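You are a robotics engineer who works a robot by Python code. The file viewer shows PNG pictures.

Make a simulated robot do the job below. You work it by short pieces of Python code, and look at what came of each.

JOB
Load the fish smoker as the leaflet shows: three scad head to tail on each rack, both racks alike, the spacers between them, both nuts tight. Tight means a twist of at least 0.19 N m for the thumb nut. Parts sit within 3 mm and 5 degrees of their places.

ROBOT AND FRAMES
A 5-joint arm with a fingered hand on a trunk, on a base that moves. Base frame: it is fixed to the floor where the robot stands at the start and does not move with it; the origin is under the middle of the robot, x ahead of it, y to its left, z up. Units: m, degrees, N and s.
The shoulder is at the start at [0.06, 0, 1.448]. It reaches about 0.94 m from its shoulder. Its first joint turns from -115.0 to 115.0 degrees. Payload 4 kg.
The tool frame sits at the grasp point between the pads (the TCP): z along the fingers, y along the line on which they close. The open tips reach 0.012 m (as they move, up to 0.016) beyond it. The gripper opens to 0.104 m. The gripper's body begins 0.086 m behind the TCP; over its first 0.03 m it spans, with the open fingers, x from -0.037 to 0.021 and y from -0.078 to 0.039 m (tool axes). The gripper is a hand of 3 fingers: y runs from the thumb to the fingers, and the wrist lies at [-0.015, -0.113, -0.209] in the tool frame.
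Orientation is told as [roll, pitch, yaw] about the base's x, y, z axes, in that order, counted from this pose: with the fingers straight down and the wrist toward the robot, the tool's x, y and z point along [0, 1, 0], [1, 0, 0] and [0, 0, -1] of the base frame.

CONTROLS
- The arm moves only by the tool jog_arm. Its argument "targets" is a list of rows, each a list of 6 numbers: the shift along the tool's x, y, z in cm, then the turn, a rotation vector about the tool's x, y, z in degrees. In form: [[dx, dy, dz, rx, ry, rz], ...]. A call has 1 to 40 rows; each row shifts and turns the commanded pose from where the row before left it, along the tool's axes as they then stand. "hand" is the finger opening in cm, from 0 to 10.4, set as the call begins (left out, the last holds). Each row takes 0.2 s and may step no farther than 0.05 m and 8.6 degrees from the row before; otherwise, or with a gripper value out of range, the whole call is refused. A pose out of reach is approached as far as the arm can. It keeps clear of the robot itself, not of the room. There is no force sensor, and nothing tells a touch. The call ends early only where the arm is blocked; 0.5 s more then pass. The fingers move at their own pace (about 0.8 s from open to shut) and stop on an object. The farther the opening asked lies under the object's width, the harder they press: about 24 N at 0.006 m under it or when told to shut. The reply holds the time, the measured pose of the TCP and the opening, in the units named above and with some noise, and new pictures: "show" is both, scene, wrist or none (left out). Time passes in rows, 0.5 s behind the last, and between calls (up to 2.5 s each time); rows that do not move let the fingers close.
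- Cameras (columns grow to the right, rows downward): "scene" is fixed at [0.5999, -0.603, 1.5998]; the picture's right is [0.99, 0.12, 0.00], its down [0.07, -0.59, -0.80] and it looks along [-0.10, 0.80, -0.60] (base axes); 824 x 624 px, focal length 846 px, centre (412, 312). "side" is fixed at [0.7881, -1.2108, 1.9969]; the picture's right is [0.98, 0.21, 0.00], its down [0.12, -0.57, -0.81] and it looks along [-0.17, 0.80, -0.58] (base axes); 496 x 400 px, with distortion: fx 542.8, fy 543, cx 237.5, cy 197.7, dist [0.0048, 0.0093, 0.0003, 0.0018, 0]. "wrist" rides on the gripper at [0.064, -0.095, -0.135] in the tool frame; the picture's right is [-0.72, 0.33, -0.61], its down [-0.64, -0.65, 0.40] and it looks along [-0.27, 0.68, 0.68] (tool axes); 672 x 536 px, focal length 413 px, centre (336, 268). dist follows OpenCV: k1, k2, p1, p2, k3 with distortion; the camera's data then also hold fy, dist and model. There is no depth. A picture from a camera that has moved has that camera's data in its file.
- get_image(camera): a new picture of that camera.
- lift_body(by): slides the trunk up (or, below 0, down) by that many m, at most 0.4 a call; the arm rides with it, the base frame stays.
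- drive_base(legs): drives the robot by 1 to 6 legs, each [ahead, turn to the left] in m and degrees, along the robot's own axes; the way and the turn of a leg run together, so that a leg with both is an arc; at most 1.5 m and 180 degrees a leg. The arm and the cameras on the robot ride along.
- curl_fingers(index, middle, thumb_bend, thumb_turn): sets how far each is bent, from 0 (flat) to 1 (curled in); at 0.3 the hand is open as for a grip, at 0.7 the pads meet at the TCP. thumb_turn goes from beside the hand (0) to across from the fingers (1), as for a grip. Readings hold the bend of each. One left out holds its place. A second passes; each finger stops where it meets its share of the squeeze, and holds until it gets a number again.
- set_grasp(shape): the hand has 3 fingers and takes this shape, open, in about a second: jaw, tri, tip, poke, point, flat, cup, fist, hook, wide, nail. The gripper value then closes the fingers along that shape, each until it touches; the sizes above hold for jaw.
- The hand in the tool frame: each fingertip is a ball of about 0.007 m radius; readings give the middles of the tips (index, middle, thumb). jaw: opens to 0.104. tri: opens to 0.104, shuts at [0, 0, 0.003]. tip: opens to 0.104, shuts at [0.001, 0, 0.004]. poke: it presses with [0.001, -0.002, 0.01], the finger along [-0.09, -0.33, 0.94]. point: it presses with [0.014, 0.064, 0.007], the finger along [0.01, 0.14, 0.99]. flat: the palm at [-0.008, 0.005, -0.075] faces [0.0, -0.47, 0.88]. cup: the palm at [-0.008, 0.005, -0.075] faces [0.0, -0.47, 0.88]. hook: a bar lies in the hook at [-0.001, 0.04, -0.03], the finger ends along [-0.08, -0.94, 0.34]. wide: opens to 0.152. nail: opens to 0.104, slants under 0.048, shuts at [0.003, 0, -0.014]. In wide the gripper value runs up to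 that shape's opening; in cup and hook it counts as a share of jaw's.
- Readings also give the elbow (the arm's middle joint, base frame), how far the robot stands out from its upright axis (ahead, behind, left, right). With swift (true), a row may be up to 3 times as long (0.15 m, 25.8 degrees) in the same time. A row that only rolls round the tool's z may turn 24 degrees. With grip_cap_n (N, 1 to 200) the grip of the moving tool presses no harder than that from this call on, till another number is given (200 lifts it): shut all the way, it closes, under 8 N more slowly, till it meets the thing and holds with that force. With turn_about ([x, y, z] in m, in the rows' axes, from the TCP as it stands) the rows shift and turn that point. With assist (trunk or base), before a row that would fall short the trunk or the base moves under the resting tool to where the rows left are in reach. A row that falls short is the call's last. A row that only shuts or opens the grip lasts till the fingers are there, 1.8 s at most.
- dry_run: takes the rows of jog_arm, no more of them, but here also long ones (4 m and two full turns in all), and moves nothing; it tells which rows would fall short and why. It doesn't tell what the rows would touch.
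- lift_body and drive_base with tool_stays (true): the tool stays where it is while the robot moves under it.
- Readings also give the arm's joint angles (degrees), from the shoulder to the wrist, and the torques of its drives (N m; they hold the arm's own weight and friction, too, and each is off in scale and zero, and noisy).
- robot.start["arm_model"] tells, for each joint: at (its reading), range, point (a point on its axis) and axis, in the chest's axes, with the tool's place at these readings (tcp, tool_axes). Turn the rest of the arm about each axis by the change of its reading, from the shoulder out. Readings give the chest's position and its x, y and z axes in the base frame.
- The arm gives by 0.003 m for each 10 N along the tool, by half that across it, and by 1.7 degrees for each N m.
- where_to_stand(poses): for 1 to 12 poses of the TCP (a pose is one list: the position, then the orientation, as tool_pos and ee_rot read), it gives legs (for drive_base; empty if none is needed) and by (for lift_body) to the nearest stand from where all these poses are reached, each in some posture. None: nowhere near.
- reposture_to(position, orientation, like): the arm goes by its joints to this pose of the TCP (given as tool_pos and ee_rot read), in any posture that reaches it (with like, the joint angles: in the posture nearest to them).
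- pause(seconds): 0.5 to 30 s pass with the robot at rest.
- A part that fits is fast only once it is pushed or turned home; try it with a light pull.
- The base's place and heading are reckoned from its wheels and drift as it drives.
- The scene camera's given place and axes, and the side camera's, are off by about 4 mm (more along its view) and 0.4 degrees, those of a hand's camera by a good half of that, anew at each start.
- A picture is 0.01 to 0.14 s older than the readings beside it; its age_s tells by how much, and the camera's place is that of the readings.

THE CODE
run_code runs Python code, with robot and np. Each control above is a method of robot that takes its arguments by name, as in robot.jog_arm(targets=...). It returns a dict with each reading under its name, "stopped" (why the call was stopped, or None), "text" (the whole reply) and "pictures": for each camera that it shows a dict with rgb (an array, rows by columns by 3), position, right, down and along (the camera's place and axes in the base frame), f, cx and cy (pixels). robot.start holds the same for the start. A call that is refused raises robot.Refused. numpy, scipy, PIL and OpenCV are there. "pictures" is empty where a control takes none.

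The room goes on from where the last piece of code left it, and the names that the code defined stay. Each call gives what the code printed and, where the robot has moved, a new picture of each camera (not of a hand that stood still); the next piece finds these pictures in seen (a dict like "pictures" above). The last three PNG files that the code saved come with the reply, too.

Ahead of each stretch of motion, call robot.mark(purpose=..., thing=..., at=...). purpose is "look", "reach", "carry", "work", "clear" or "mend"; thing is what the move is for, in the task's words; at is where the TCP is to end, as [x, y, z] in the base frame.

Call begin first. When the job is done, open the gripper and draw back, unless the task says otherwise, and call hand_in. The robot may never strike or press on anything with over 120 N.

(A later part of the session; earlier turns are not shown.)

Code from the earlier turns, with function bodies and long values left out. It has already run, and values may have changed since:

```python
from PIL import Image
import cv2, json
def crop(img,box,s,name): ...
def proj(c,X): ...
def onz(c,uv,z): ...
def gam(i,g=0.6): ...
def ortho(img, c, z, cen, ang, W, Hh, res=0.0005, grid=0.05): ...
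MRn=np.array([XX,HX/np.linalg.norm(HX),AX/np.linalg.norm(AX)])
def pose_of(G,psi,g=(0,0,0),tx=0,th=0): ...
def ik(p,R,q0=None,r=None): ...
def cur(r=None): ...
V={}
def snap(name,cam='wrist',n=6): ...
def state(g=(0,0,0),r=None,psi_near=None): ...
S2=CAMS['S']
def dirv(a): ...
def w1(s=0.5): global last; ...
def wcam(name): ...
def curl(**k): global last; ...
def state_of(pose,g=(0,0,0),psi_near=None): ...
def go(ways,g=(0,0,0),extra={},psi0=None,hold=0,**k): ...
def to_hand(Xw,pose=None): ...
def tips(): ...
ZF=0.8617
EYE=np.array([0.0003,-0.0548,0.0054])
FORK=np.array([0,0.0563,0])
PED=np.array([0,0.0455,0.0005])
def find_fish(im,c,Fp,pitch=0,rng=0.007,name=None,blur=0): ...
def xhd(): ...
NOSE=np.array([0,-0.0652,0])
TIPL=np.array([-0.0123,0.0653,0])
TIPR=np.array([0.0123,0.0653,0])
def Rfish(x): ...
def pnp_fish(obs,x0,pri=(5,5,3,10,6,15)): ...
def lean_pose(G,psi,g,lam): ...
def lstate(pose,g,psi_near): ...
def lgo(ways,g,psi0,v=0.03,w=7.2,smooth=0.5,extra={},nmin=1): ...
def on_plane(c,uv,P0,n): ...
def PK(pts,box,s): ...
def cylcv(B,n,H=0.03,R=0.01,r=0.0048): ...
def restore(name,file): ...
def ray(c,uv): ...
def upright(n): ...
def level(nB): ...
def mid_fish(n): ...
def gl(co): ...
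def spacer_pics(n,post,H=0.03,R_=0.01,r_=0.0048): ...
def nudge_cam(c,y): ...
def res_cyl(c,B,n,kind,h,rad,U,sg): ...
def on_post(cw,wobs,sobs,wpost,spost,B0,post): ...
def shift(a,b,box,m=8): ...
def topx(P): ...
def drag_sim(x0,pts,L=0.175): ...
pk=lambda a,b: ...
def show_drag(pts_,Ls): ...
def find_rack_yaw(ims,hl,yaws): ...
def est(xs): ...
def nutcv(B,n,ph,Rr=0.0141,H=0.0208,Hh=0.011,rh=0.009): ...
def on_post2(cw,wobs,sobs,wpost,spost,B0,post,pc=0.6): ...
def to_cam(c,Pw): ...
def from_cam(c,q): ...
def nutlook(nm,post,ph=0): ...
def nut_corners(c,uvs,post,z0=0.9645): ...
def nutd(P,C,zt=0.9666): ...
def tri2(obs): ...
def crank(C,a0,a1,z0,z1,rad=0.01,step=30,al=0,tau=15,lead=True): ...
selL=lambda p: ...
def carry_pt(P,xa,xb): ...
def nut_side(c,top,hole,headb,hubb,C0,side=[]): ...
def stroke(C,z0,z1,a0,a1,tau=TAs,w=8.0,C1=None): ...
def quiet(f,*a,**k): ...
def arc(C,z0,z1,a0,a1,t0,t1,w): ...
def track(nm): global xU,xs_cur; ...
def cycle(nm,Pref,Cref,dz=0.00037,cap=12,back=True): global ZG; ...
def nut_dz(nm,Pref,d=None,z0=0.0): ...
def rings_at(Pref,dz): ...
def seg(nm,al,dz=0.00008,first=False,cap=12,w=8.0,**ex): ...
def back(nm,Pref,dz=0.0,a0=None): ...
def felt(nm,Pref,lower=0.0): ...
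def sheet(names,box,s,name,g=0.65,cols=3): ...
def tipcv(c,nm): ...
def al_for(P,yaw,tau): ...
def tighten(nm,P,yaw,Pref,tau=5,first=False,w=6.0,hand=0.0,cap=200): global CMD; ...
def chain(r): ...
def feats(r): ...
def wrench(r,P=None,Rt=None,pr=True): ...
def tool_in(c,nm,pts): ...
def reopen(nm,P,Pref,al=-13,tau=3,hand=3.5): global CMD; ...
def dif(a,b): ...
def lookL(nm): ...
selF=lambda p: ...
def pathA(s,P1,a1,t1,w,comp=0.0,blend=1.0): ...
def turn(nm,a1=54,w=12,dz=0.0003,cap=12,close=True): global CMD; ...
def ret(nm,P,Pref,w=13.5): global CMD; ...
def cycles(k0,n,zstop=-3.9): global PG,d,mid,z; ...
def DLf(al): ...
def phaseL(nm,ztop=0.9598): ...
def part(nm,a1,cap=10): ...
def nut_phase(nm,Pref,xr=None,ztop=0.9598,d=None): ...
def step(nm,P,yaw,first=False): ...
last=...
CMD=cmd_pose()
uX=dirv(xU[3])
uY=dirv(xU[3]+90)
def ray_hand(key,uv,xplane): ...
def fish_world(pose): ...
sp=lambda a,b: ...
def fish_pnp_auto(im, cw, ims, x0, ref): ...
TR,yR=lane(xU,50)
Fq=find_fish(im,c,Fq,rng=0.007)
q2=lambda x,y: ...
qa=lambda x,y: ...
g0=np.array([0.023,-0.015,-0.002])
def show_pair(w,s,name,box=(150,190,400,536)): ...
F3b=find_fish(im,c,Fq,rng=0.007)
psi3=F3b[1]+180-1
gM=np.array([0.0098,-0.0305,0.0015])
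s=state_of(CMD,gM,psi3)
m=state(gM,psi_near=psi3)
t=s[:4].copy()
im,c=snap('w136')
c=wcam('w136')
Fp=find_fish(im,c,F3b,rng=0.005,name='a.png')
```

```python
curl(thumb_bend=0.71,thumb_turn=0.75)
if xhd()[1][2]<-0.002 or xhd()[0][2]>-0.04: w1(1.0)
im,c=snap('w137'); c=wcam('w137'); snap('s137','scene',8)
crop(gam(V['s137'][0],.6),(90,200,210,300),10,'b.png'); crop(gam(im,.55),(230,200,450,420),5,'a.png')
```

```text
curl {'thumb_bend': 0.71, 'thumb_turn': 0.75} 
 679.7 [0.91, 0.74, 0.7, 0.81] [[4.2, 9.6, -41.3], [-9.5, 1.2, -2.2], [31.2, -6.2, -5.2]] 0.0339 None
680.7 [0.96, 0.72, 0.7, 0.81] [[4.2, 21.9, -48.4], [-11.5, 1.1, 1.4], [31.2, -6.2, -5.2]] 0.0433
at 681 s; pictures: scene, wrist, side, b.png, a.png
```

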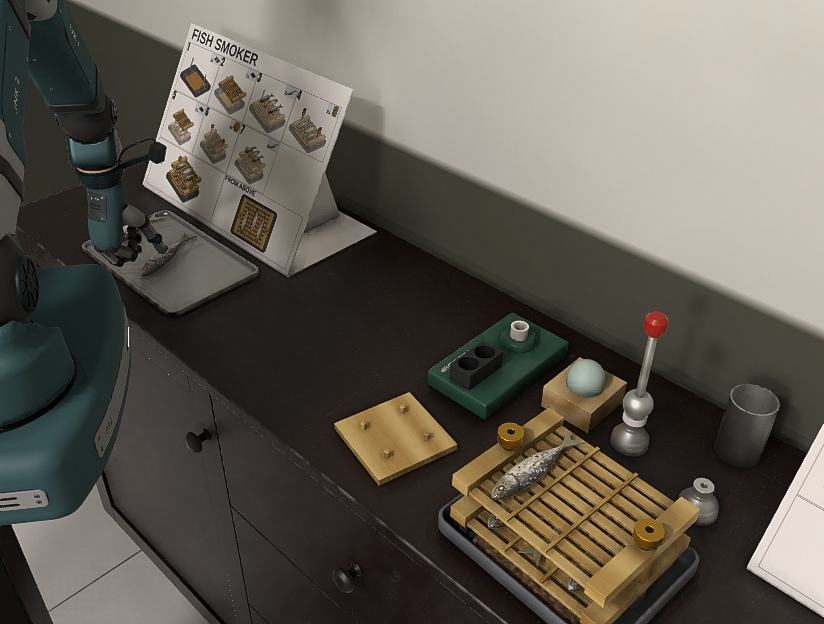

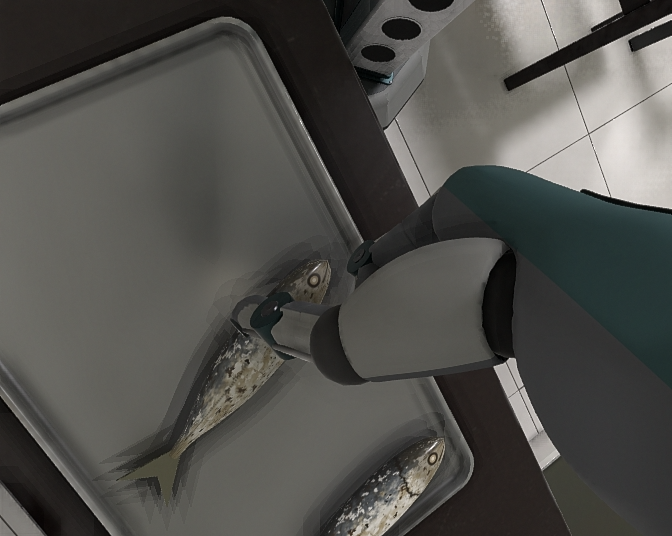

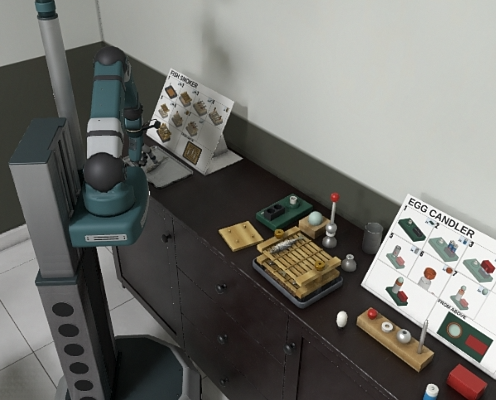

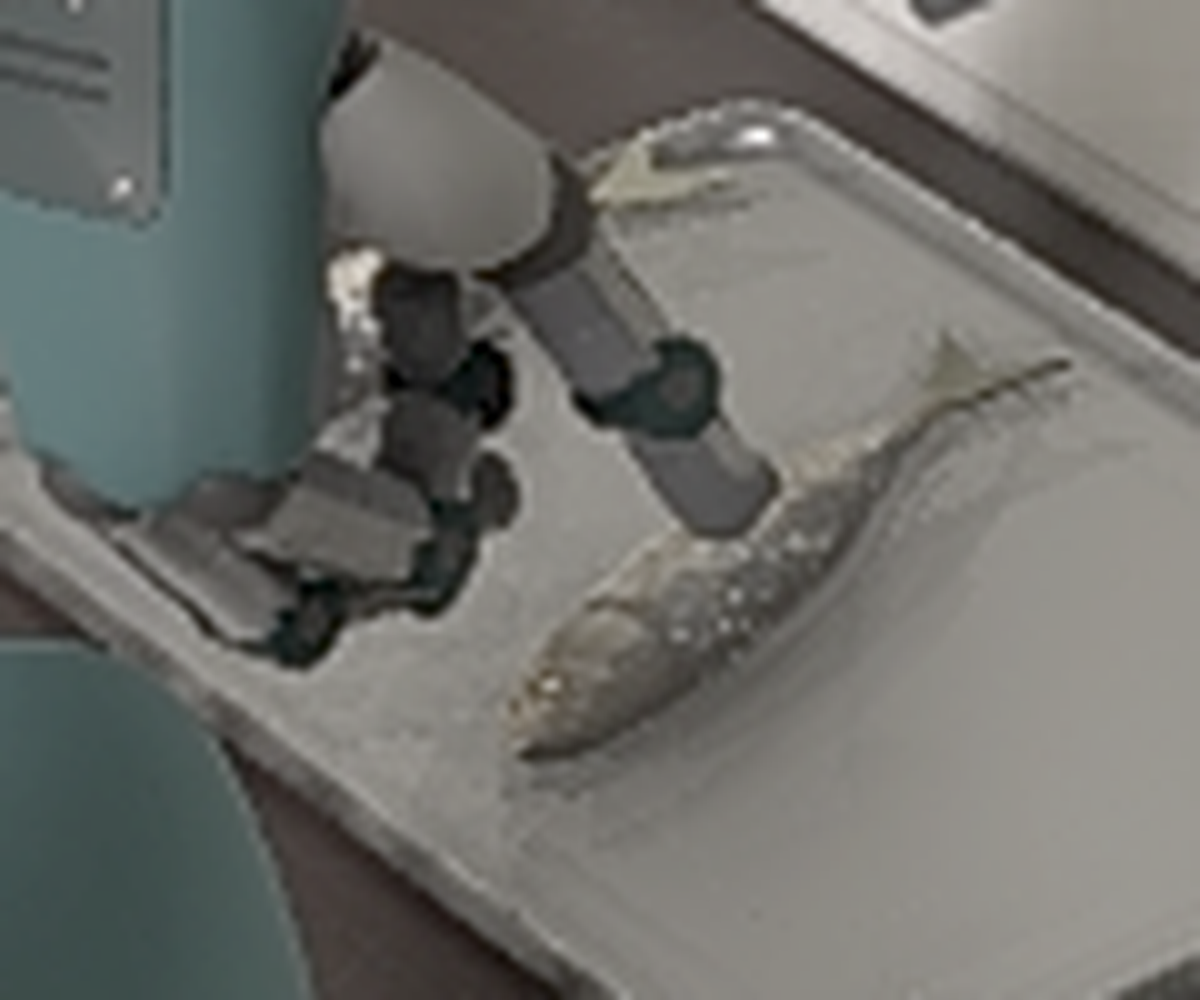

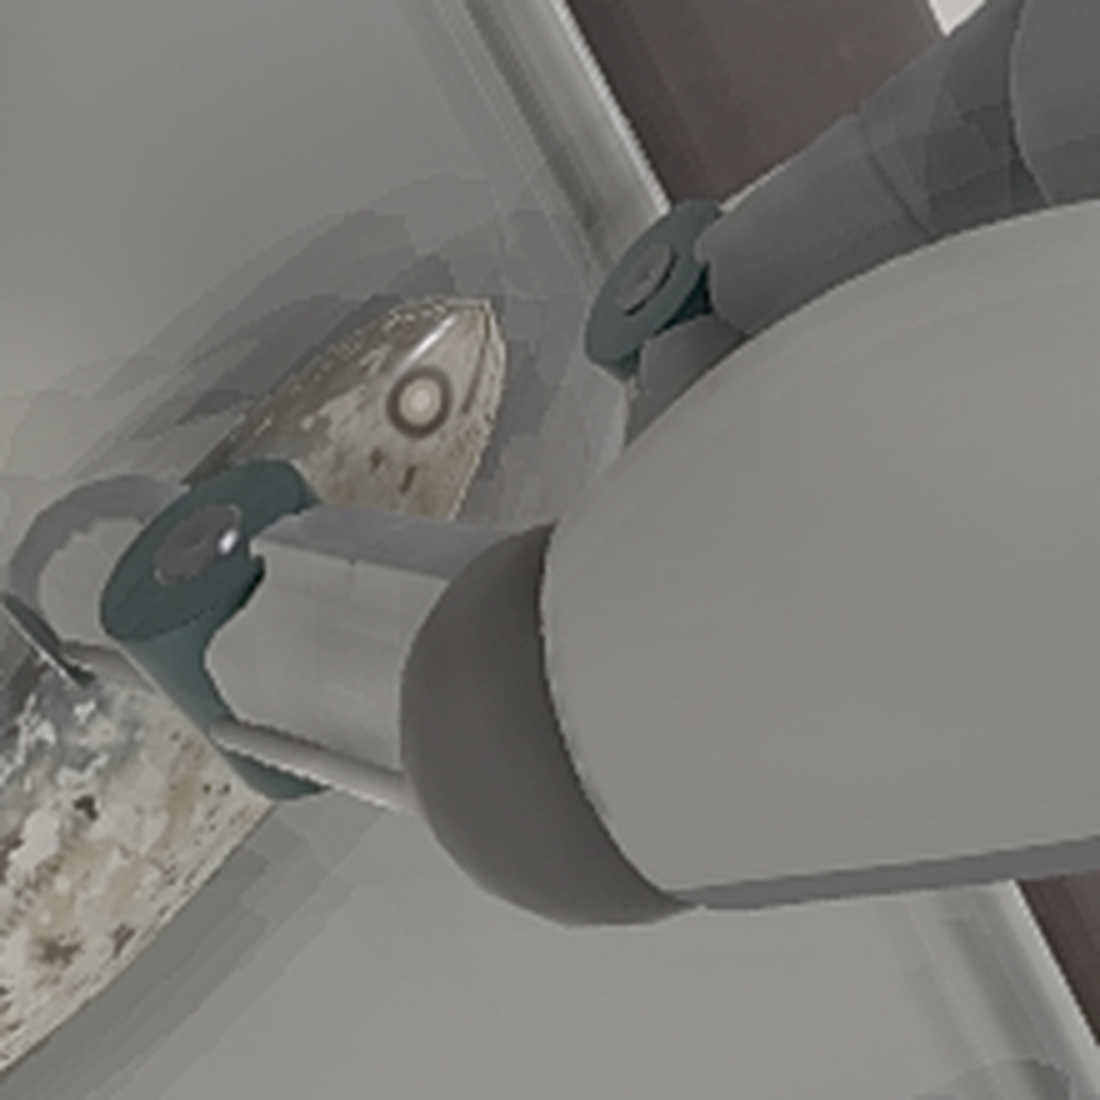

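```python
OFF=np.array([0.0053,0.0011,0]); p,R=cur(); F=R@MRn.T; q2=lambda x,y:np.array([90+x/10,200+y/10])
def sh(uv,xp):
    P=on_plane(S2,uv,p+OFF+F[:,0]*xp,F[:,0]); return (F.T@(P-p-OFF)*1000).round(1)
print('index pip wrist',ray_hand('w137',(359,256),0.0125),'scene',sh(q2(447,552),0.0125))
print('middle pip',sh(q2(308,627),-0.003),'middle tip',sh(q2(485,490),-0.0115),'thumb tip',sh(q2(733,495),0.0312),'thumb ip',sh(q2(672,385),0.034))
# front rim: outer top edge, seen by both cameras
cc=dict(c); cc['position']=np.array(c['position'])+OFF
for z in (0.856,0.859,0.862,0.865):
    a=[onz(cc,np.array(u,float),z) for u in ((341,200),(363,241),(433,376),(450,410))]
    b=[onz(S2,q2(*u),z) for u in ((190,690),(420,835),(590,960))]
    n=dirv(232.5); print(z,[round(1000*(x-OFF-Fp[0])@n,1) for x in a],[round(1000*(x-OFF-Fp[0])@n,1) for x in b])
o_,f_=ortho(im,c,0.856,Fp[0][:2],-37.5,0.2,0.2,res=0.0002); o_=gam(o_,.6).copy()
for k in range(0,101,10): cv2.line(o_,(980,500+k*5),(1000,500+k*5),(255,0,0),1)
Image.fromarray(o_).save('a.png')
```

```text
index pip wrist [ 12.5  40.6 -10.4] scene [ 12.5  39.2 -15.7]
middle pip [-3.  54.7 -7.1] middle tip [-11.5   5.2  -0.5] thumb tip [31.2 -2.7 -6.5] thumb ip [ 34.    8.2 -33.4]
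0.856 [np.float64(82.2), np.float64(82.8), np.float64(83.6), np.float64(83.5)] [np.float64(82.0), np.float64(77.5), np.float64(76.8)]
0.859 [np.float64(81.2), np.float64(81.8), np.float64(82.6), np.float64(82.5)] [np.float64(83.8), np.float64(79.4), np.float64(78.7)]
0.862 [np.float64(80.3), np.float64(80.8), np.float64(81.6), np.float64(81.5)] [np.float64(85.6), np.float64(81.2), np.float64(80.5)]
0.865 [np.float64(79.3), np.float64(79.8), np.float64(80.6), np.float64(80.5)] [np.float64(87.5), np.float64(83.1), np.float64(82.4)]
at 681 s; pictures: a.png
```

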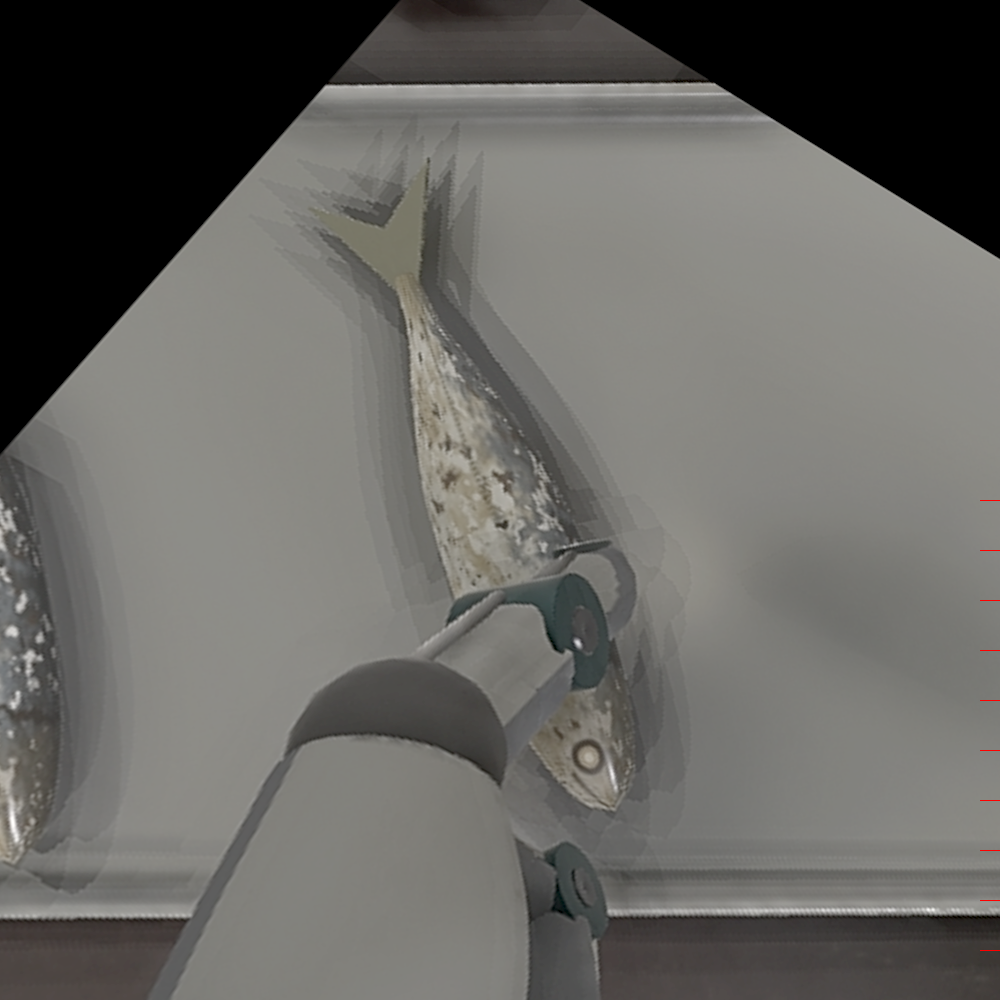

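```python
curl(middle=0.735,thumb_bend=0.735,thumb_turn=0.70)
t=xhd(); LAM=8
BALLS={'mtip':(t[1],7),'mdip':(np.array([-11.5,19,-3.5])*1e-3,8),'mpip':(np.array([-11.5,50,-6])*1e-3,8.5),'ipip':(np.array([5,40,-11.5])*1e-3,8.5),'imid':(np.array([5,29,-20])*1e-3,8),'ttip':(t[2],7)}
Rf=Rfish(np.r_[Fp[0],Fp[1],0,0]); psi3=Fp[1]+180-1
# middle fingertip: 21.5 mm beside the axis, 19 mm toward the head, 1.5 mm under mid-height
M0=Fp[0]+Rf@np.array([-0.0215,-0.019,-0.0015])
pose=lean_pose(M0,psi3,t[1],LAM); F=pose[1]@MRn.T
for k,(q,r) in BALLS.items():
    w=pose[0]+F@q-Fp[0]; print(k,(w@Rf*1000).round(1),'bottom over floor',round(w[2]*1000+8.5-r,1),'toward rim',round(1000*w@dirv(232.5),1))
print(pose[0],ik(*pose) if False else '')
```

```text
curl {'middle': 0.735, 'thumb_bend': 0.735, 'thumb_turn': 0.7} 
 682.0 [1.0, 0.73, 0.78, 0.75] [[6.0, 31.4, -49.5], [-10.6, 1.3, -0.5], [35.7, 0.8, -4.4]] 0.0462 None
mtip [-21.5 -19.   -1.5] bottom over floor 0.0 toward rim 25.5
mdip [-23.  -36.2   3.5] bottom over floor 4.0 toward rim 42.1
mpip [-23.8 -66.7   9.6] bottom over floor 9.6 toward rim 70.8
ipip [ -7.6 -56.3  15.1] bottom over floor 15.1 toward rim 55.2
imid [ -7.9 -44.4  22.2] bottom over floor 22.7 toward rim 44.2
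ttip [ 24.4 -18.7   5.6] bottom over floor 7.1 toward rim 8.5
[0.056  0.4622 0.8603]
at 682 s; pictures: scene, wrist, side
```

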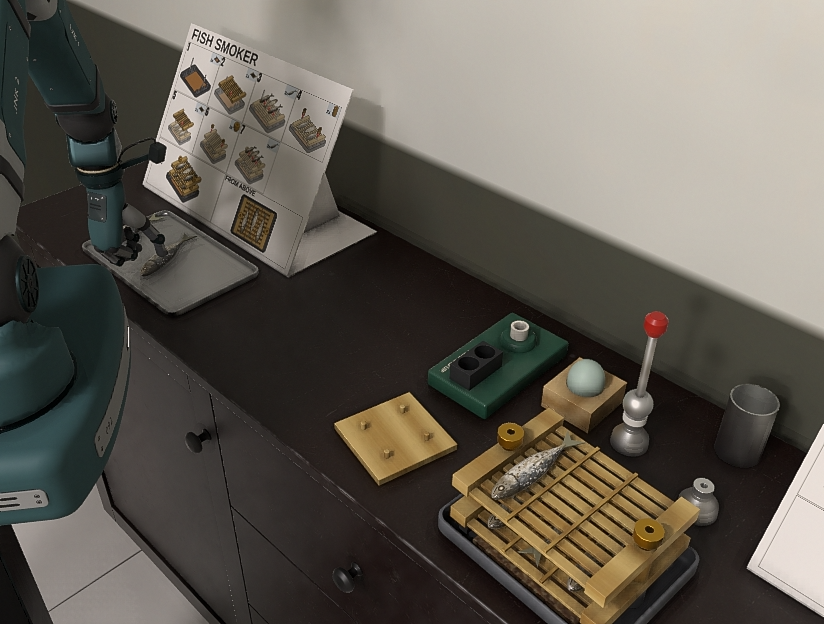

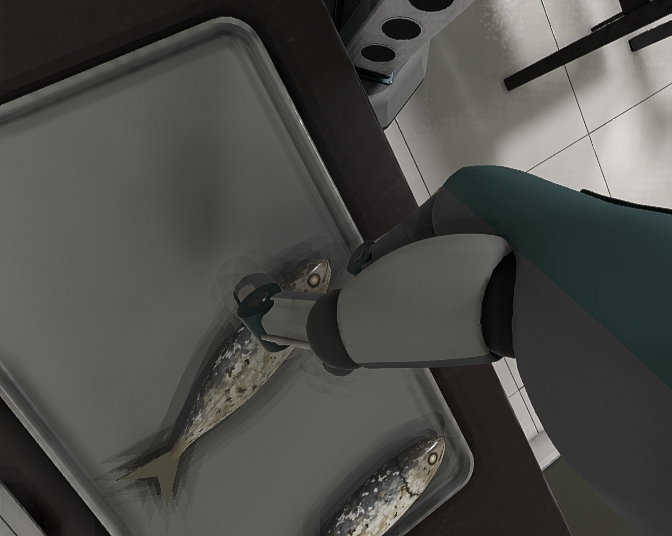

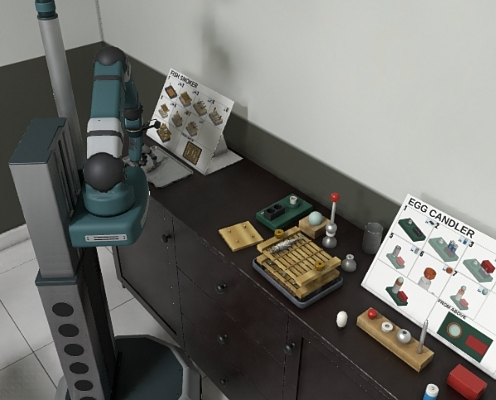

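```python
LAM=6.5; gT=t[1].copy()
M0=Fp[0]+Rf@np.array([-0.022,-0.018,-0.0032])
s=lstate(CMD,gT,psi3); m=lstate(cur(),gT,psi3); M0[:2]+=s[:2]-m[:2]
lgo([[M0[0],M0[1],M0[2]+0.017,psi3,LAM],[*M0,psi3,LAM]],gT,psi3,v=0.007,w=3,extra=dict(grip_cap_n=10))
im,c=snap('w138'); c=wcam('w138'); Fq=find_fish(im,c,Fp,rng=0.006); print(((tips()-Fq[0])@Rfish(np.r_[Fq[0],Fq[1],0,0])*1000).round(1))
curl(thumb_bend=0.75,thumb_turn=0.85); print(last['tool_pos'],last['joint torques'])
w1(0.5)
im,c=snap('w139'); c=wcam('w139'); snap('s139','scene',8)
crop(gam(V['s139'][0],.6),(90,200,210,300),10,'b.png'); crop(gam(im,.6),(90,186,420,536),3.2,'a.png')
```

```text
t 683.5 stopped None pos [0.0561, 0.4622, 0.8615] rot [4.0, 31.3, -104.9] q [-88.4, 55.6, 0.0, 85.6, 0.0, 45.4, -148.6] tq [1.08, -13.35, -0.59, -5.67, 0.07, -0.12, -0.08]
  bend [1.0, 0.74, 0.76, 0.75] xhd [[6.0, 31.4, -49.5], [-9.2, -0.3, -4.6], [36.2, -0.6, -6.6]]
  off 3.4 0.11 cmd moved by [-0.1 -0.5  1. ]
  lstate [  0.0456   0.4641   0.8615 252.8518   6.5902] want [  0.0452   0.4657   0.8585 252.7961   6.5   ]
fish [0.0708 0.4772 0.8617] 73.76 scores 0.48 0.88 len 105.2 of 105.9
[[ -7.4 -45.   52.4]
 [-19.4 -17.7   3.8]
 [ 25.8 -17.8   8.4]]
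curl {'thumb_bend': 0.75, 'thumb_turn': 0.85} 
 684.8 [1.0, 0.75, 0.38, 0.84] [[6.0, 31.4, -49.5], [-9.2, -0.3, -4.6], [24.2, -6.6, -6.4]] 0.0455 None
[0.055, 0.4626, 0.8624] [0.7, -13.08, -0.83, -4.63, 0.06, -0.09, -0.07]
685.3 [1.0, 0.75, 0.38, 0.84] [[6.0, 31.4, -49.5], [-9.2, -0.3, -4.6], [24.2, -6.6, -6.4]] 0.0448
at 685 s; pictures: scene, wrist, side, b.png, a.png
```

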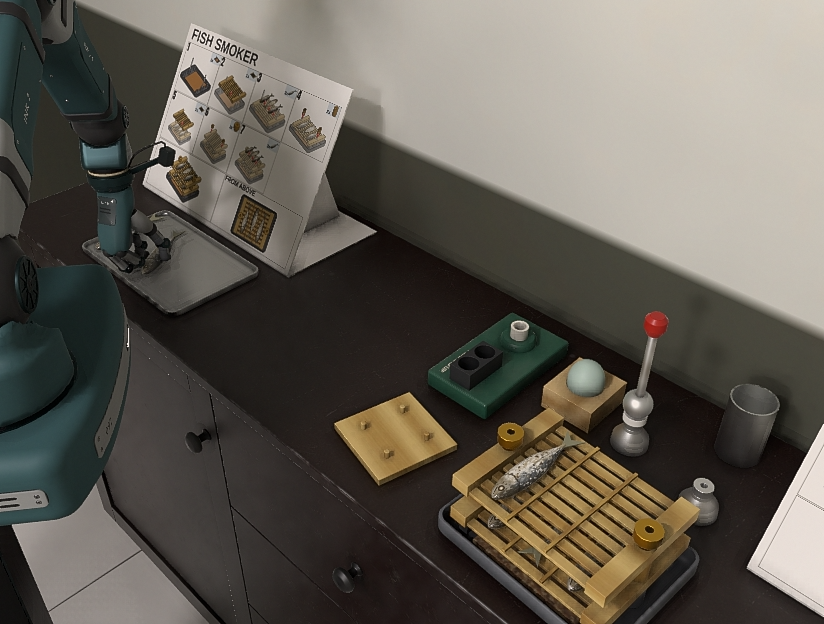

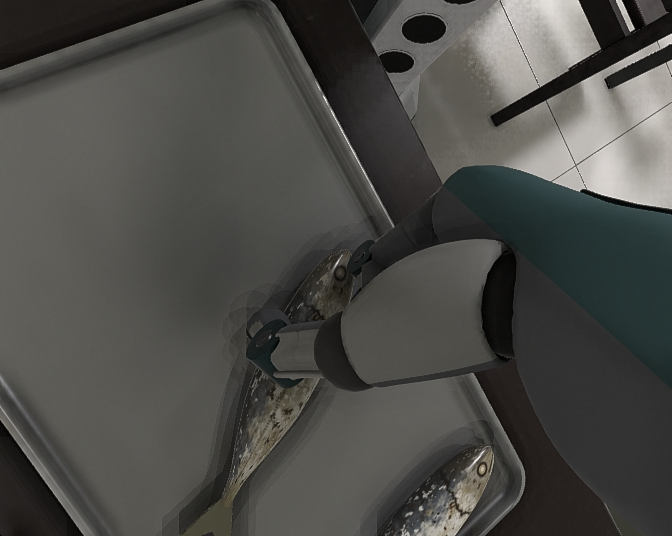

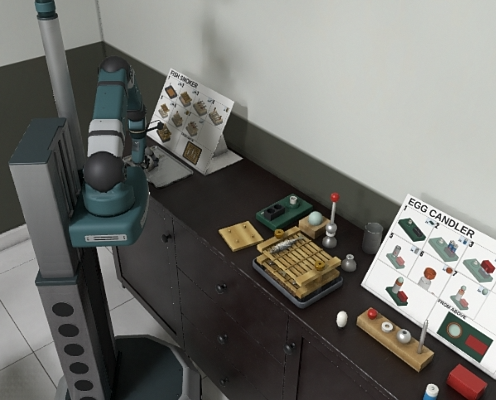

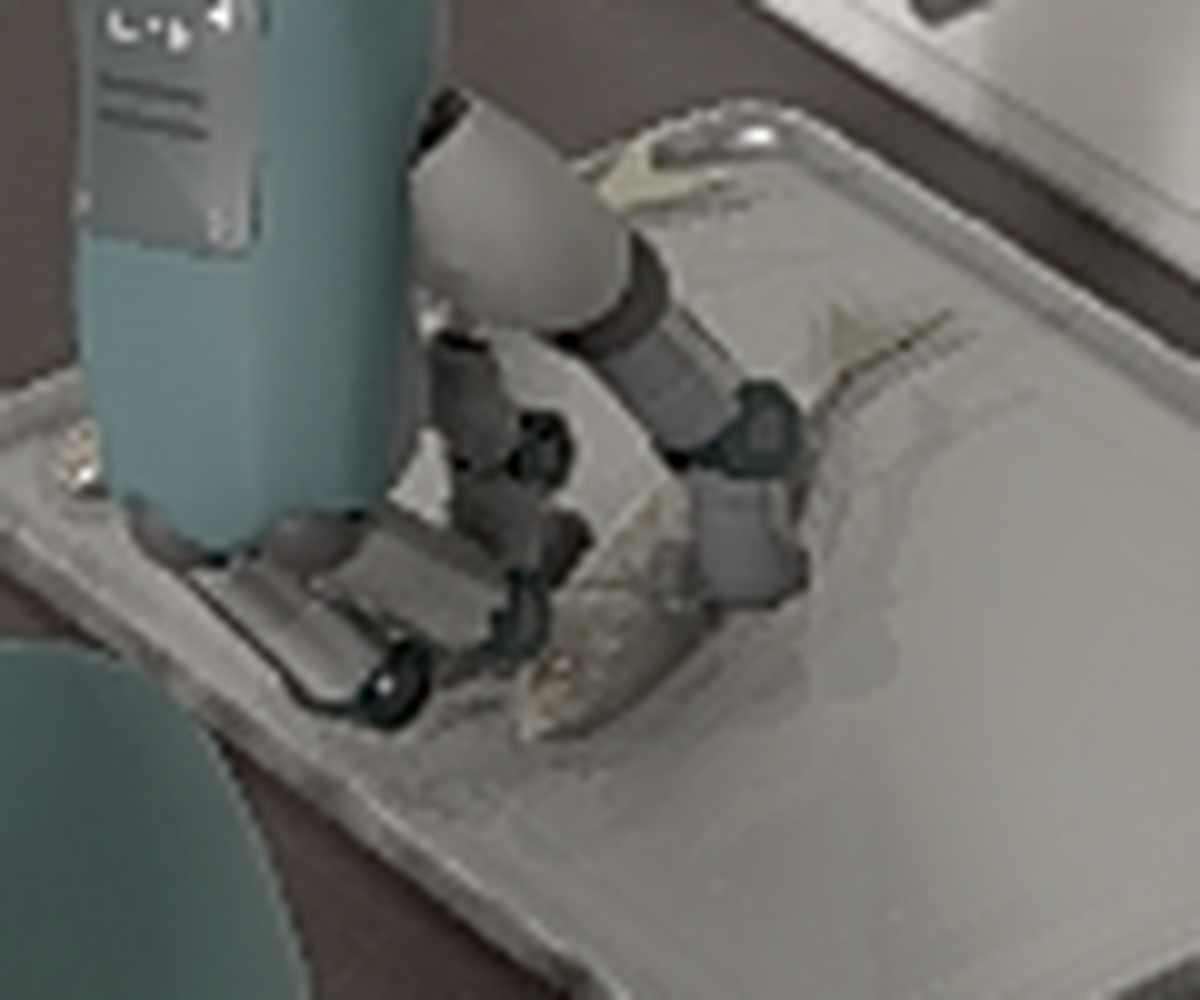

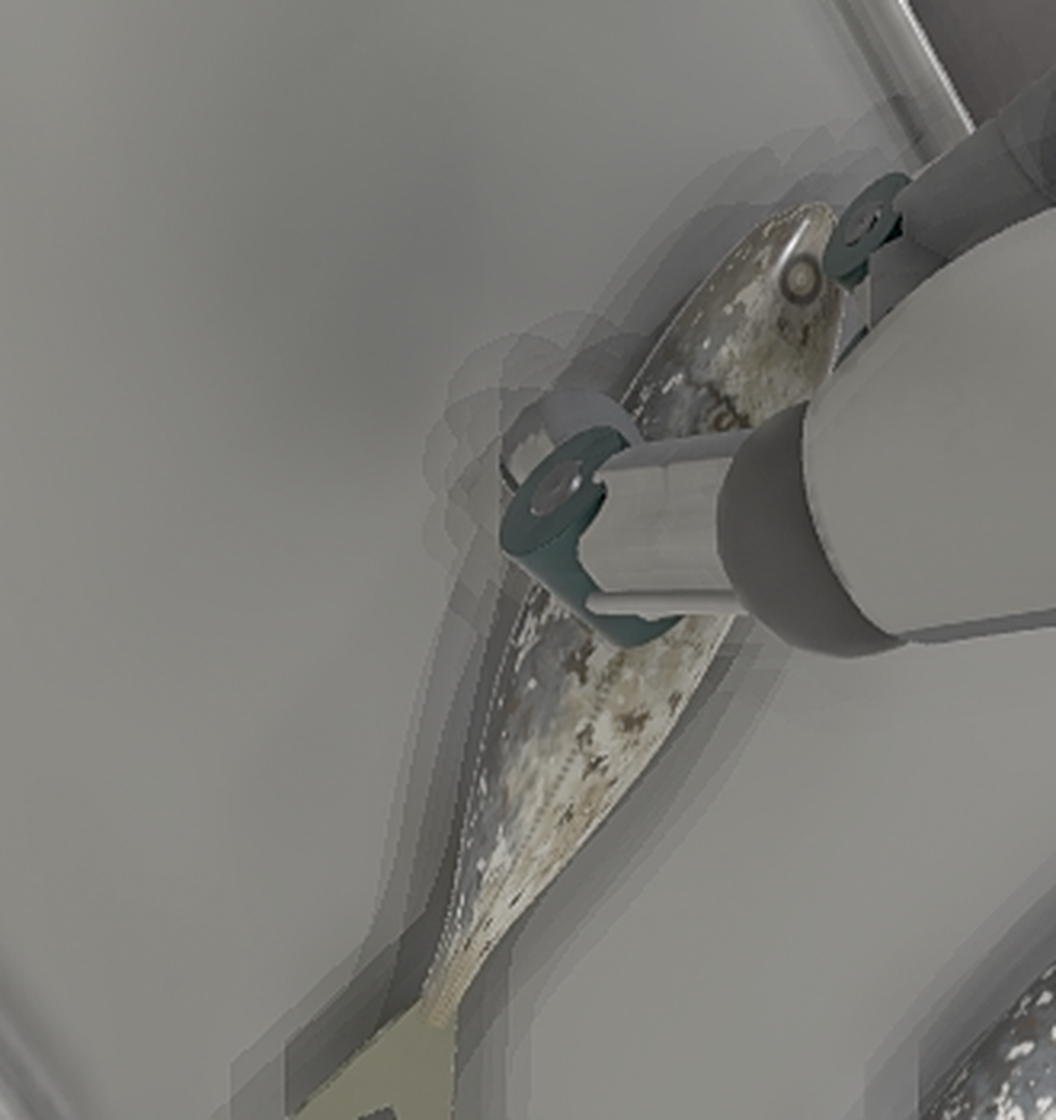

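```python
ims=V['s139'][0]; q2=lambda x,y:np.array([90+x/10,200+y/10]); qa=lambda x,y:np.array([90+x/3.2,186+y/3.2])
cc=dict(c); cc['position']=np.array(c['position'])+OFF
obs=[(cc,EYE,qa(801,280),.5),(cc,FORK,qa(385,1107),.8),(cc,PED,qa(442,1000),1.5),(cc,NOSE,qa(825,203),1),(S2,EYE,q2(563,663),.5),(S2,TIPR,q2(955,310),.7),(S2,TIPL,q2(828,308),1),(S2,NOSE,q2(528,730),1)]
x9=pnp_fish(obs,np.r_[Fq[0]+OFF,Fq[1]+12,0,0]); print(x9.round(4)); Rf=Rfish(x9)
print(((tips()+OFF-x9[:3])@Rf*1000).round(1))
P=tri2([(cc,qa(572,455)),(S2,q2(752,560))]); print('thumb tip',((P-x9[:3])@Rf*1000).round(1),(to_hand(P-OFF)*1000).round(1))
P=tri2([(cc,qa(590,530)),(S2,q2(745,435))]); print('thumb ip',((P-x9[:3])@Rf*1000).round(1),(to_hand(P-OFF)*1000).round(1))
p,R=cur(); F=R@MRn.T
for nm,uv,xp in (('mtip',q2(552,548),-0.0095),('mpip',q2(392,685),-0.002),('ipip',q2(520,615),0.0125)):
    P=on_plane(S2,uv,p+OFF+F[:,0]*xp,F[:,0]); print(nm,(to_hand(P-OFF)*1000).round(1),((P-x9[:3])@Rf*1000).round(1),'z',P[2].round(4),'toward rim',round(1000*(P-OFF-Fp[0])@dirv(232.5),1))
```

```text
res [ 0.5 -0.5  1.2 -1.2 -2.   3.5  0.1  0.3  0.7  0.5  1.4  0.2  0.4  0.5  1.1  0.5]
[ 0.0672  0.4853  0.8623 85.0353 -0.6762 -8.2774]
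[[ -0.1 -49.1  52.7]
 [-13.4 -19.4   5.9]
 [ 20.6 -20.1   4.1]]
thumb tip [ 17.2 -21.4   4.6] [21.1 -4.5 -6.4]
thumb ip [ 18.8 -15.6  24. ] [ 19.8  -8.3 -26.3]
mtip [-9.5  6.5 -7.6] [-14.7 -25.7   9.7] z 0.8701 toward rim 29.8
mpip [-2.  53.1 -7. ] [-16.7 -72.7  13.8] z 0.8744 toward rim 70.8
ipip [ 12.5  38.8 -15.2] [  1.2 -61.   19.1] z 0.882 toward rim 51.7
at 685 s; pictures: none, as the robot has not moved
```

```python
gT=xhd()[1].copy(); s=lstate(CMD,gT,psi3); m=lstate(cur(),gT,psi3); print(s.round(4),m.round(4))
a=s.copy(); a[2]=m[2]+0.0003; b=a.copy(); b[:3]+=0.0100*dirv(54)
lgo([a,b],gT,psi3,v=0.004,smooth=0.3)
im,c=snap('w140'); c=wcam('w140')
curl(thumb_bend=0.66,thumb_turn=0.76)
im,c=snap('w141'); c=wcam('w141'); snap('s141','scene',8)
crop(gam(V['s141'][0],.6),(90,200,210,300),10,'b.png'); crop(gam(im,.6),(90,186,420,536),3.2,'a.png')
```

```text
[  0.0467   0.4667   0.8634 252.8107   6.468 ] [  0.0462   0.4661   0.8664 252.8525   6.5902]
t 686.3 stopped None pos [0.0604, 0.4716, 0.8631] rot [3.9, 31.3, -105.0] q [-87.5, 56.2, 0.0, 83.8, 0.0, 46.5, -149.4] tq [1.11, -14.08, -0.68, -6.02, 0.01, 0.16, -0.08]
  bend [1.0, 0.74, 0.38, 0.84] xhd [[6.0, 31.4, -49.5], [-10.5, 1.3, -3.7], [22.8, -6.6, -5.9]]
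  lstate [  0.0516   0.4751   0.8671 252.8082   6.5491] want [  0.0526   0.4748   0.8667 252.8107   6.468 ]
curl {'thumb_bend': 0.66, 'thumb_turn': 0.76} 
 687.2 [1.0, 0.74, 0.38, 0.79] [[6.0, 31.4, -49.5], [-10.0, 0.6, -2.9], [30.8, -8.8, -9.1]] 0.0466 None
at 687 s; pictures: scene, wrist, side, b.png, a.png
```

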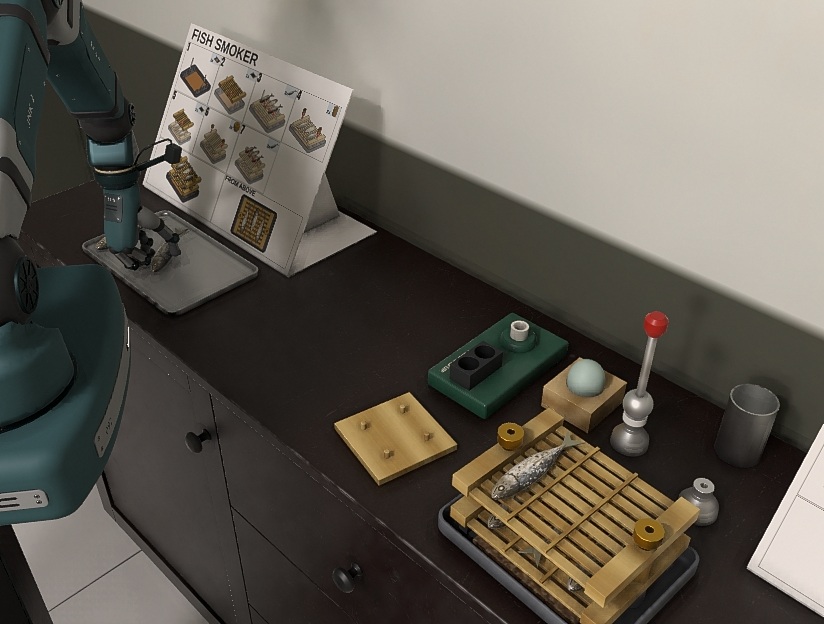

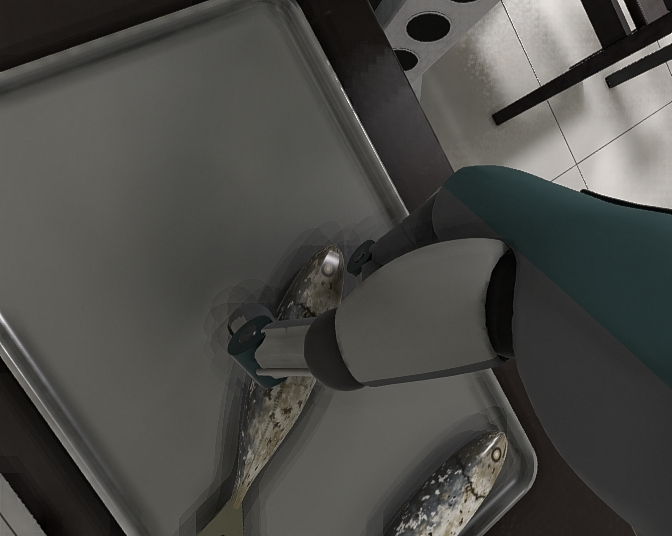

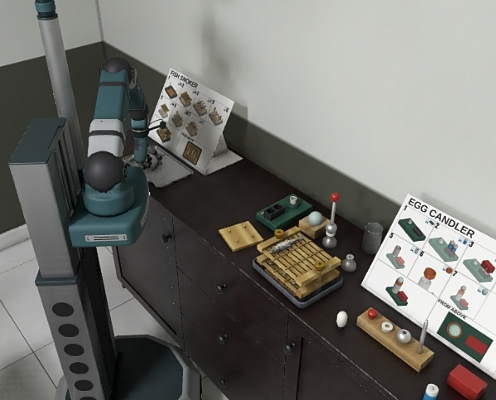

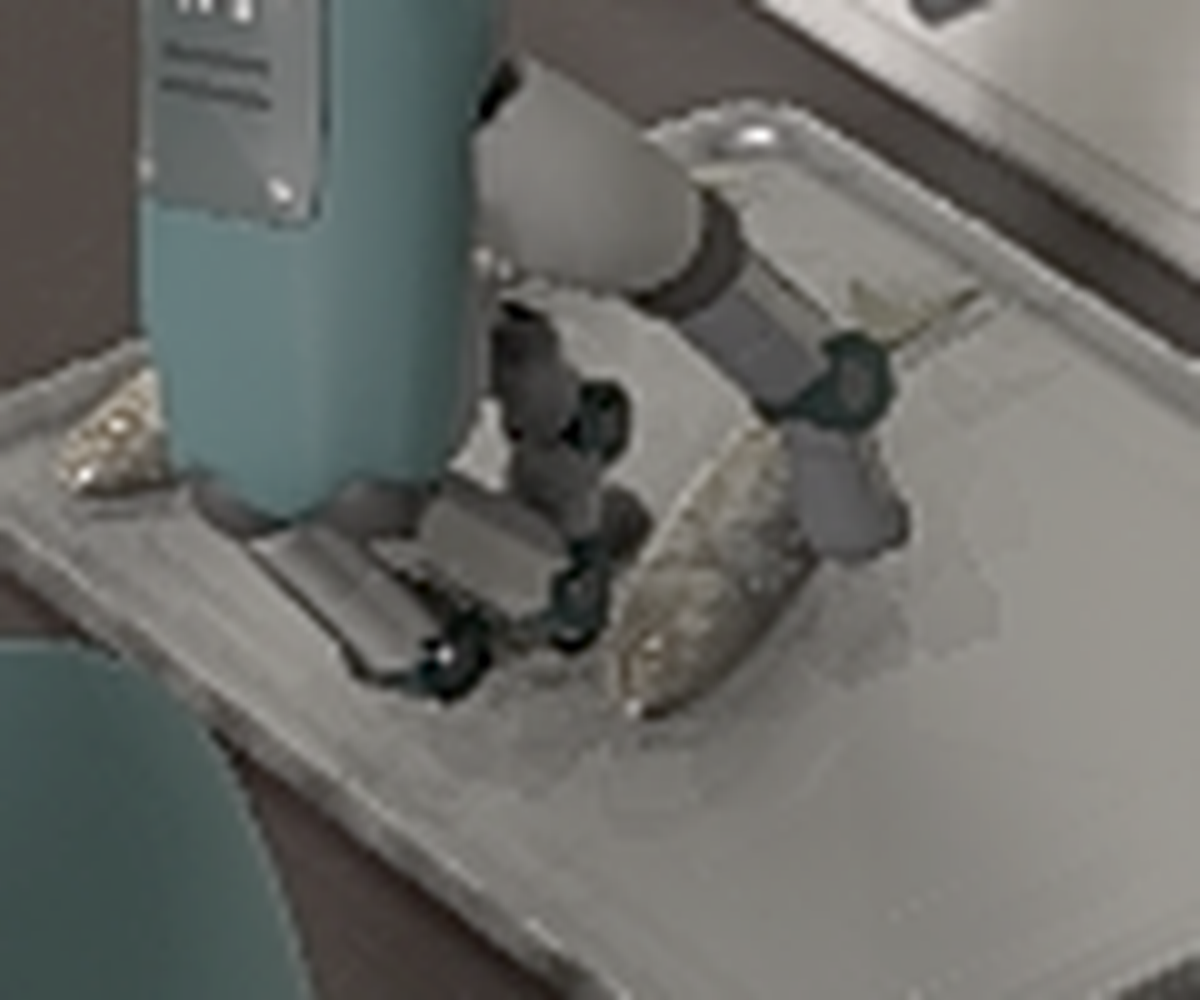

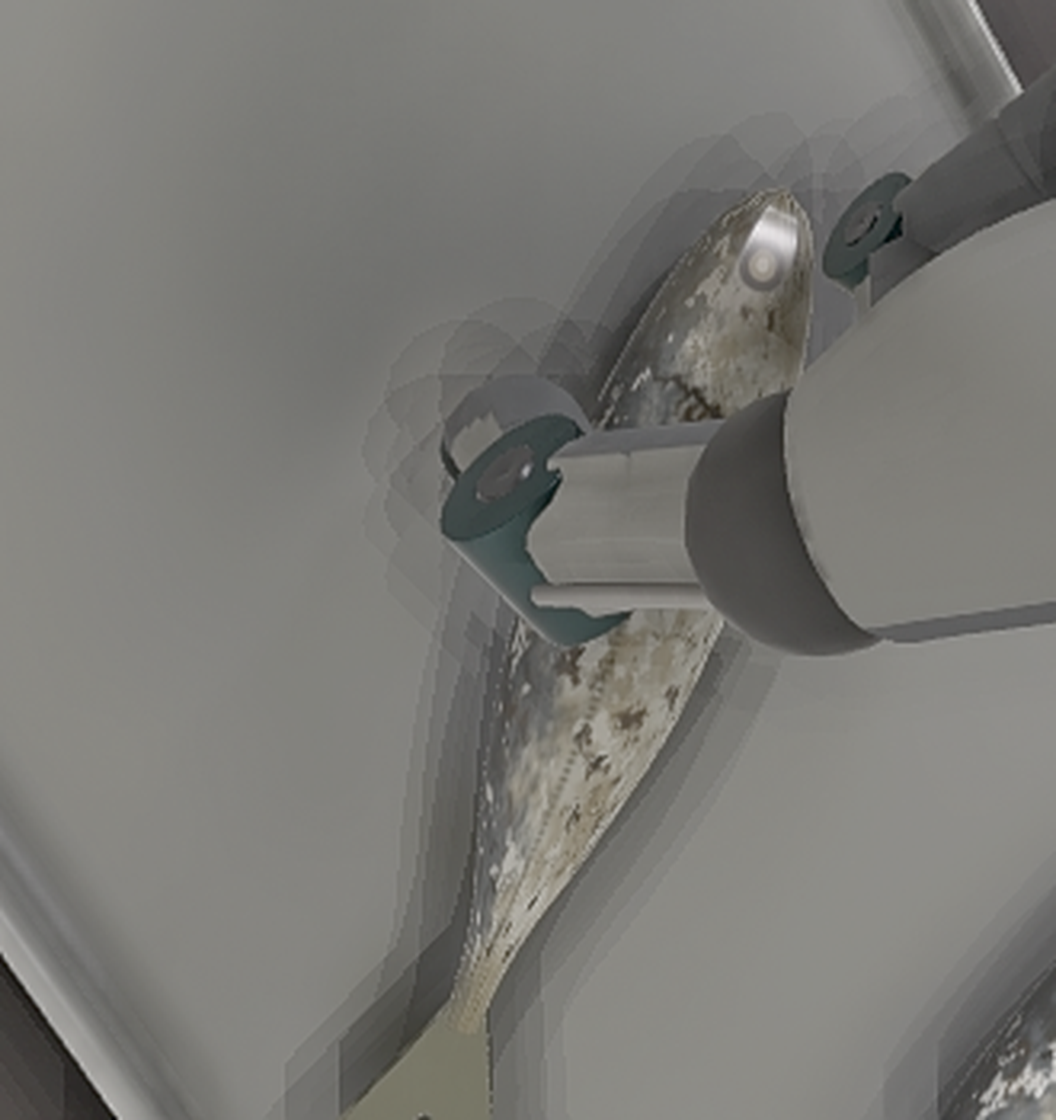

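```python
ims=V['s141'][0]; cc=dict(c); cc['position']=np.array(c['position'])+OFF
obs=[(cc,EYE,qa(762,265),.5),(cc,FORK,qa(424,1114),.8),(cc,NOSE,qa(783,190),1),(S2,EYE,q2(655,650),.5),(S2,TIPR,q2(980,290),.7),(S2,TIPL,q2(850,280),1),(S2,NOSE,q2(635,710),1)]
x9=pnp_fish(obs,np.r_[x9[:2]+0.01*dirv(54)[:2],ZF,89,0,0],pri=(5,5,.5,10,1,2)); print(x9.round(4)); Rf=Rfish(x9)
print(((tips()+OFF-x9[:3])@Rf*1000).round(1))
t=xhd(); gT=t[1].copy(); Fc=x9[:3]-OFF
BALLS={'mtip':(t[1],7),'mdip':(np.array([-10.5,18,-5])*1e-3,8),'mpip':(np.array([-10.5,50,-6])*1e-3,8.5),'ipip':(np.array([5,40,-13])*1e-3,8.5),'imid':(np.array([5,29,-21])*1e-3,8),'ttip':(t[2],7)}
LAM=3; psi3=x9[3]+180-15
M0=Fc+Rf@np.array([-0.0198,-0.018,0]); M0[2]=ZF-0.0015
pose=lean_pose(M0,psi3,gT,LAM); F=pose[1]@MRn.T
for k,(q,r) in BALLS.items():
    w=pose[0]+F@q-Fc; print(k,(w@Rf*1000).round(1),'bottom over floor',round(w[2]*1000+8.5-r,1),'toward rim',round(1000*(w+Fc-Fp[0])@dirv(232.5),1))
print(psi3,M0.round(4),lstate(cur(),gT,psi3).round(4))
```

```text
res [ 0.2 -0.1  0.6  0.6  0.7 -0.1  1.5  0.2  2.2  0.6  0.3  0.6  0.3  1. ]
[ 0.0745  0.4925  0.8618 89.9419 -0.3112 -0.8439]
[[-12.4 -47.1  53.9]
 [-18.1 -18.1   4. ]
 [ 23.6 -20.4  11. ]]
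mtip [-19.8 -18.   -1.4] bottom over floor -0.1 toward rim 15.7
mdip [-24.8 -34.6   1.5] bottom over floor 1.8 toward rim 31.9
mpip [-33.1 -65.4   3.9] bottom over floor 3.7 toward rim 61.5
ipip [-15.5 -59.4  10.6] bottom over floor 10.7 toward rim 46.1
imid [-12.6 -48.5  18.1] bottom over floor 18.6 toward rim 35.7
ttip [ 22.  -19.2   4.8] bottom over floor 6.7 toward rim -8.7
254.94194739535783 [0.0494 0.4735 0.8602] [  0.0511   0.4734   0.8656 252.8079   6.5491]
at 687 s; pictures: none, as the robot has not moved
```

```python
s=lstate(CMD,gT,psi3); m=lstate(cur(),gT,psi3); M1=M0.copy(); M1[:2]+=s[:2]-m[:2]; M1[2]-=0.0012
lgo([[M1[0],M1[1],M1[2]+0.005,psi3,LAM+1.5],[*M1,psi3,LAM]],gT,psi3,v=0.003,w=2,smooth=0.3)
im,c=snap('w142'); print(((tips()-Fc)@Rf*1000).round(1))
if (tips()[1]-Fc)[2]<0.0015:
    curl(thumb_bend=0.69,thumb_turn=0.87); print(last['tool_pos'],last['joint torques'])
    im,c=snap('w143'); c=wcam('w143'); snap('s143','scene',8)
    crop(gam(V['s143'][0],.6),(90,200,210,300),10,'b.png'); crop(gam(im,.6),(90,186,420,536),3.2,'a.png')
```

```text
t 688.4 stopped None pos [0.0594, 0.4714, 0.8584] rot [1.9, 34.2, -103.8] q [-87.6, 55.1, 0.0, 87.5, 0.0, 40.7, -151.7] tq [1.27, -11.84, -0.64, -4.43, 0.04, -0.59, -0.02]
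  bend [1.0, 0.76, 0.38, 0.79] xhd [[6.0, 31.4, -49.5], [-9.6, -1.4, -10.7], [30.8, -8.8, -9.1]]
  lstate [  0.0495   0.4736   0.8611 255.0919   3.1976] want [  0.0499   0.4741   0.859  254.9419   3.    ]
[[-12.1 -49.5  47.6]
 [-18.8 -15.7   7.2]
 [ 22.2 -19.    5.7]]
at 688 s; pictures: scene, wrist, side
```

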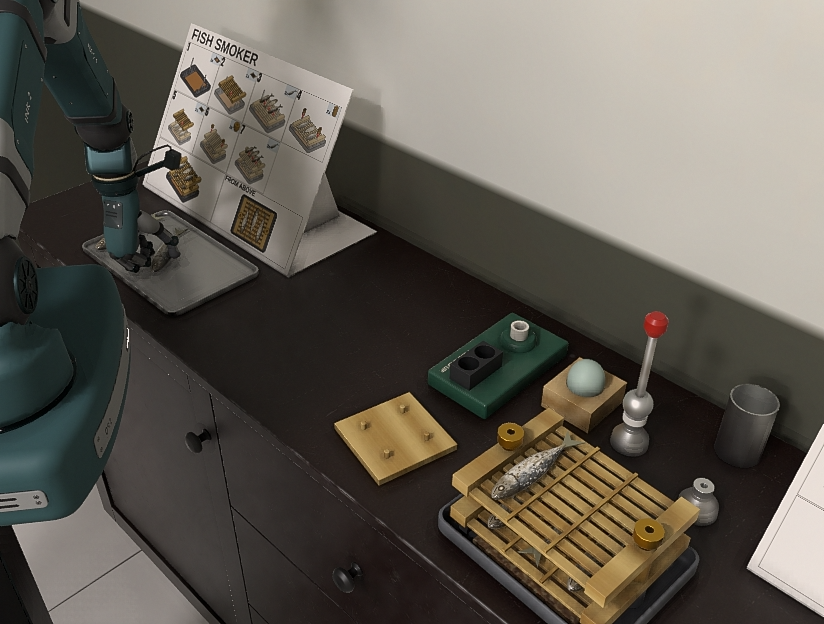

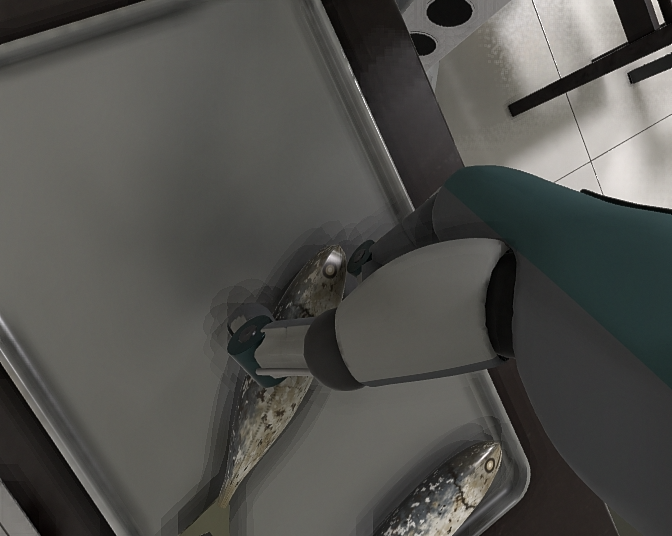

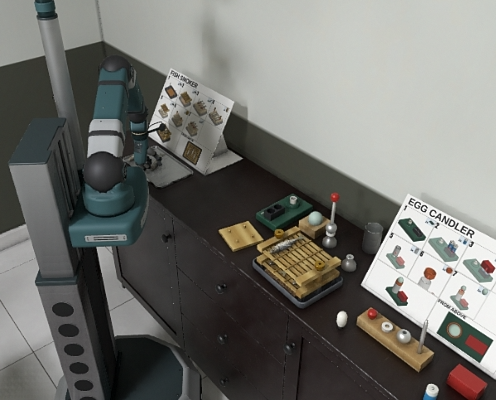

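```python
LAM=13; gT=np.array([-0.010,0.0005,-0.0035])
s=lstate(CMD,gT,psi3); m=lstate(cur(),gT,psi3); print(s.round(4),m.round(4))
M1=M0.copy(); M1[:2]+=s[:2]-m[:2]; M1[2]=ZF-0.0017
lgo([[M1[0],M1[1],M1[2]+0.003,psi3,6],[M1[0],M1[1],M1[2]+0.002,psi3,LAM-2],[*M1,psi3,LAM]],gT,psi3,v=0.003,w=3,smooth=0.3)
im,c=snap('w143'); c=wcam('w143'); snap('s143','scene',8); print(((tips()-Fc)@Rf*1000).round(1))
crop(gam(V['s143'][0],.6),(90,200,210,300),10,'b.png'); crop(gam(im,.6),(90,186,420,536),3.2,'a.png')
```

```text
[  0.05     0.4742   0.8596 254.9417   3.    ] [  0.0496   0.4737   0.8616 255.0919   3.1976]
t 689.6 stopped None pos [0.0604, 0.4701, 0.8592] rot [6.7, 25.2, -101.3] q [-87.6, 60.4, 0.0, 76.1, 0.0, 56.5, -151.9] tq [-0.71, -14.78, -0.53, -6.25, 0.03, 0.31, 0.0]
  bend [1.0, 0.76, 0.38, 0.79] xhd [[6.0, 31.4, -49.5], [-10.3, -0.5, -8.9], [30.8, -8.8, -9.1]]
  lstate [  0.0505   0.4728   0.8617 255.2254  13.1113] want [  0.0498   0.474    0.86   254.9419  13.    ]
[[-12.9 -41.8  52.5]
 [-19.  -16.5   5.1]
 [ 22.8 -18.5   7.4]]
at 690 s; pictures: scene, wrist, side, b.png, a.png
```

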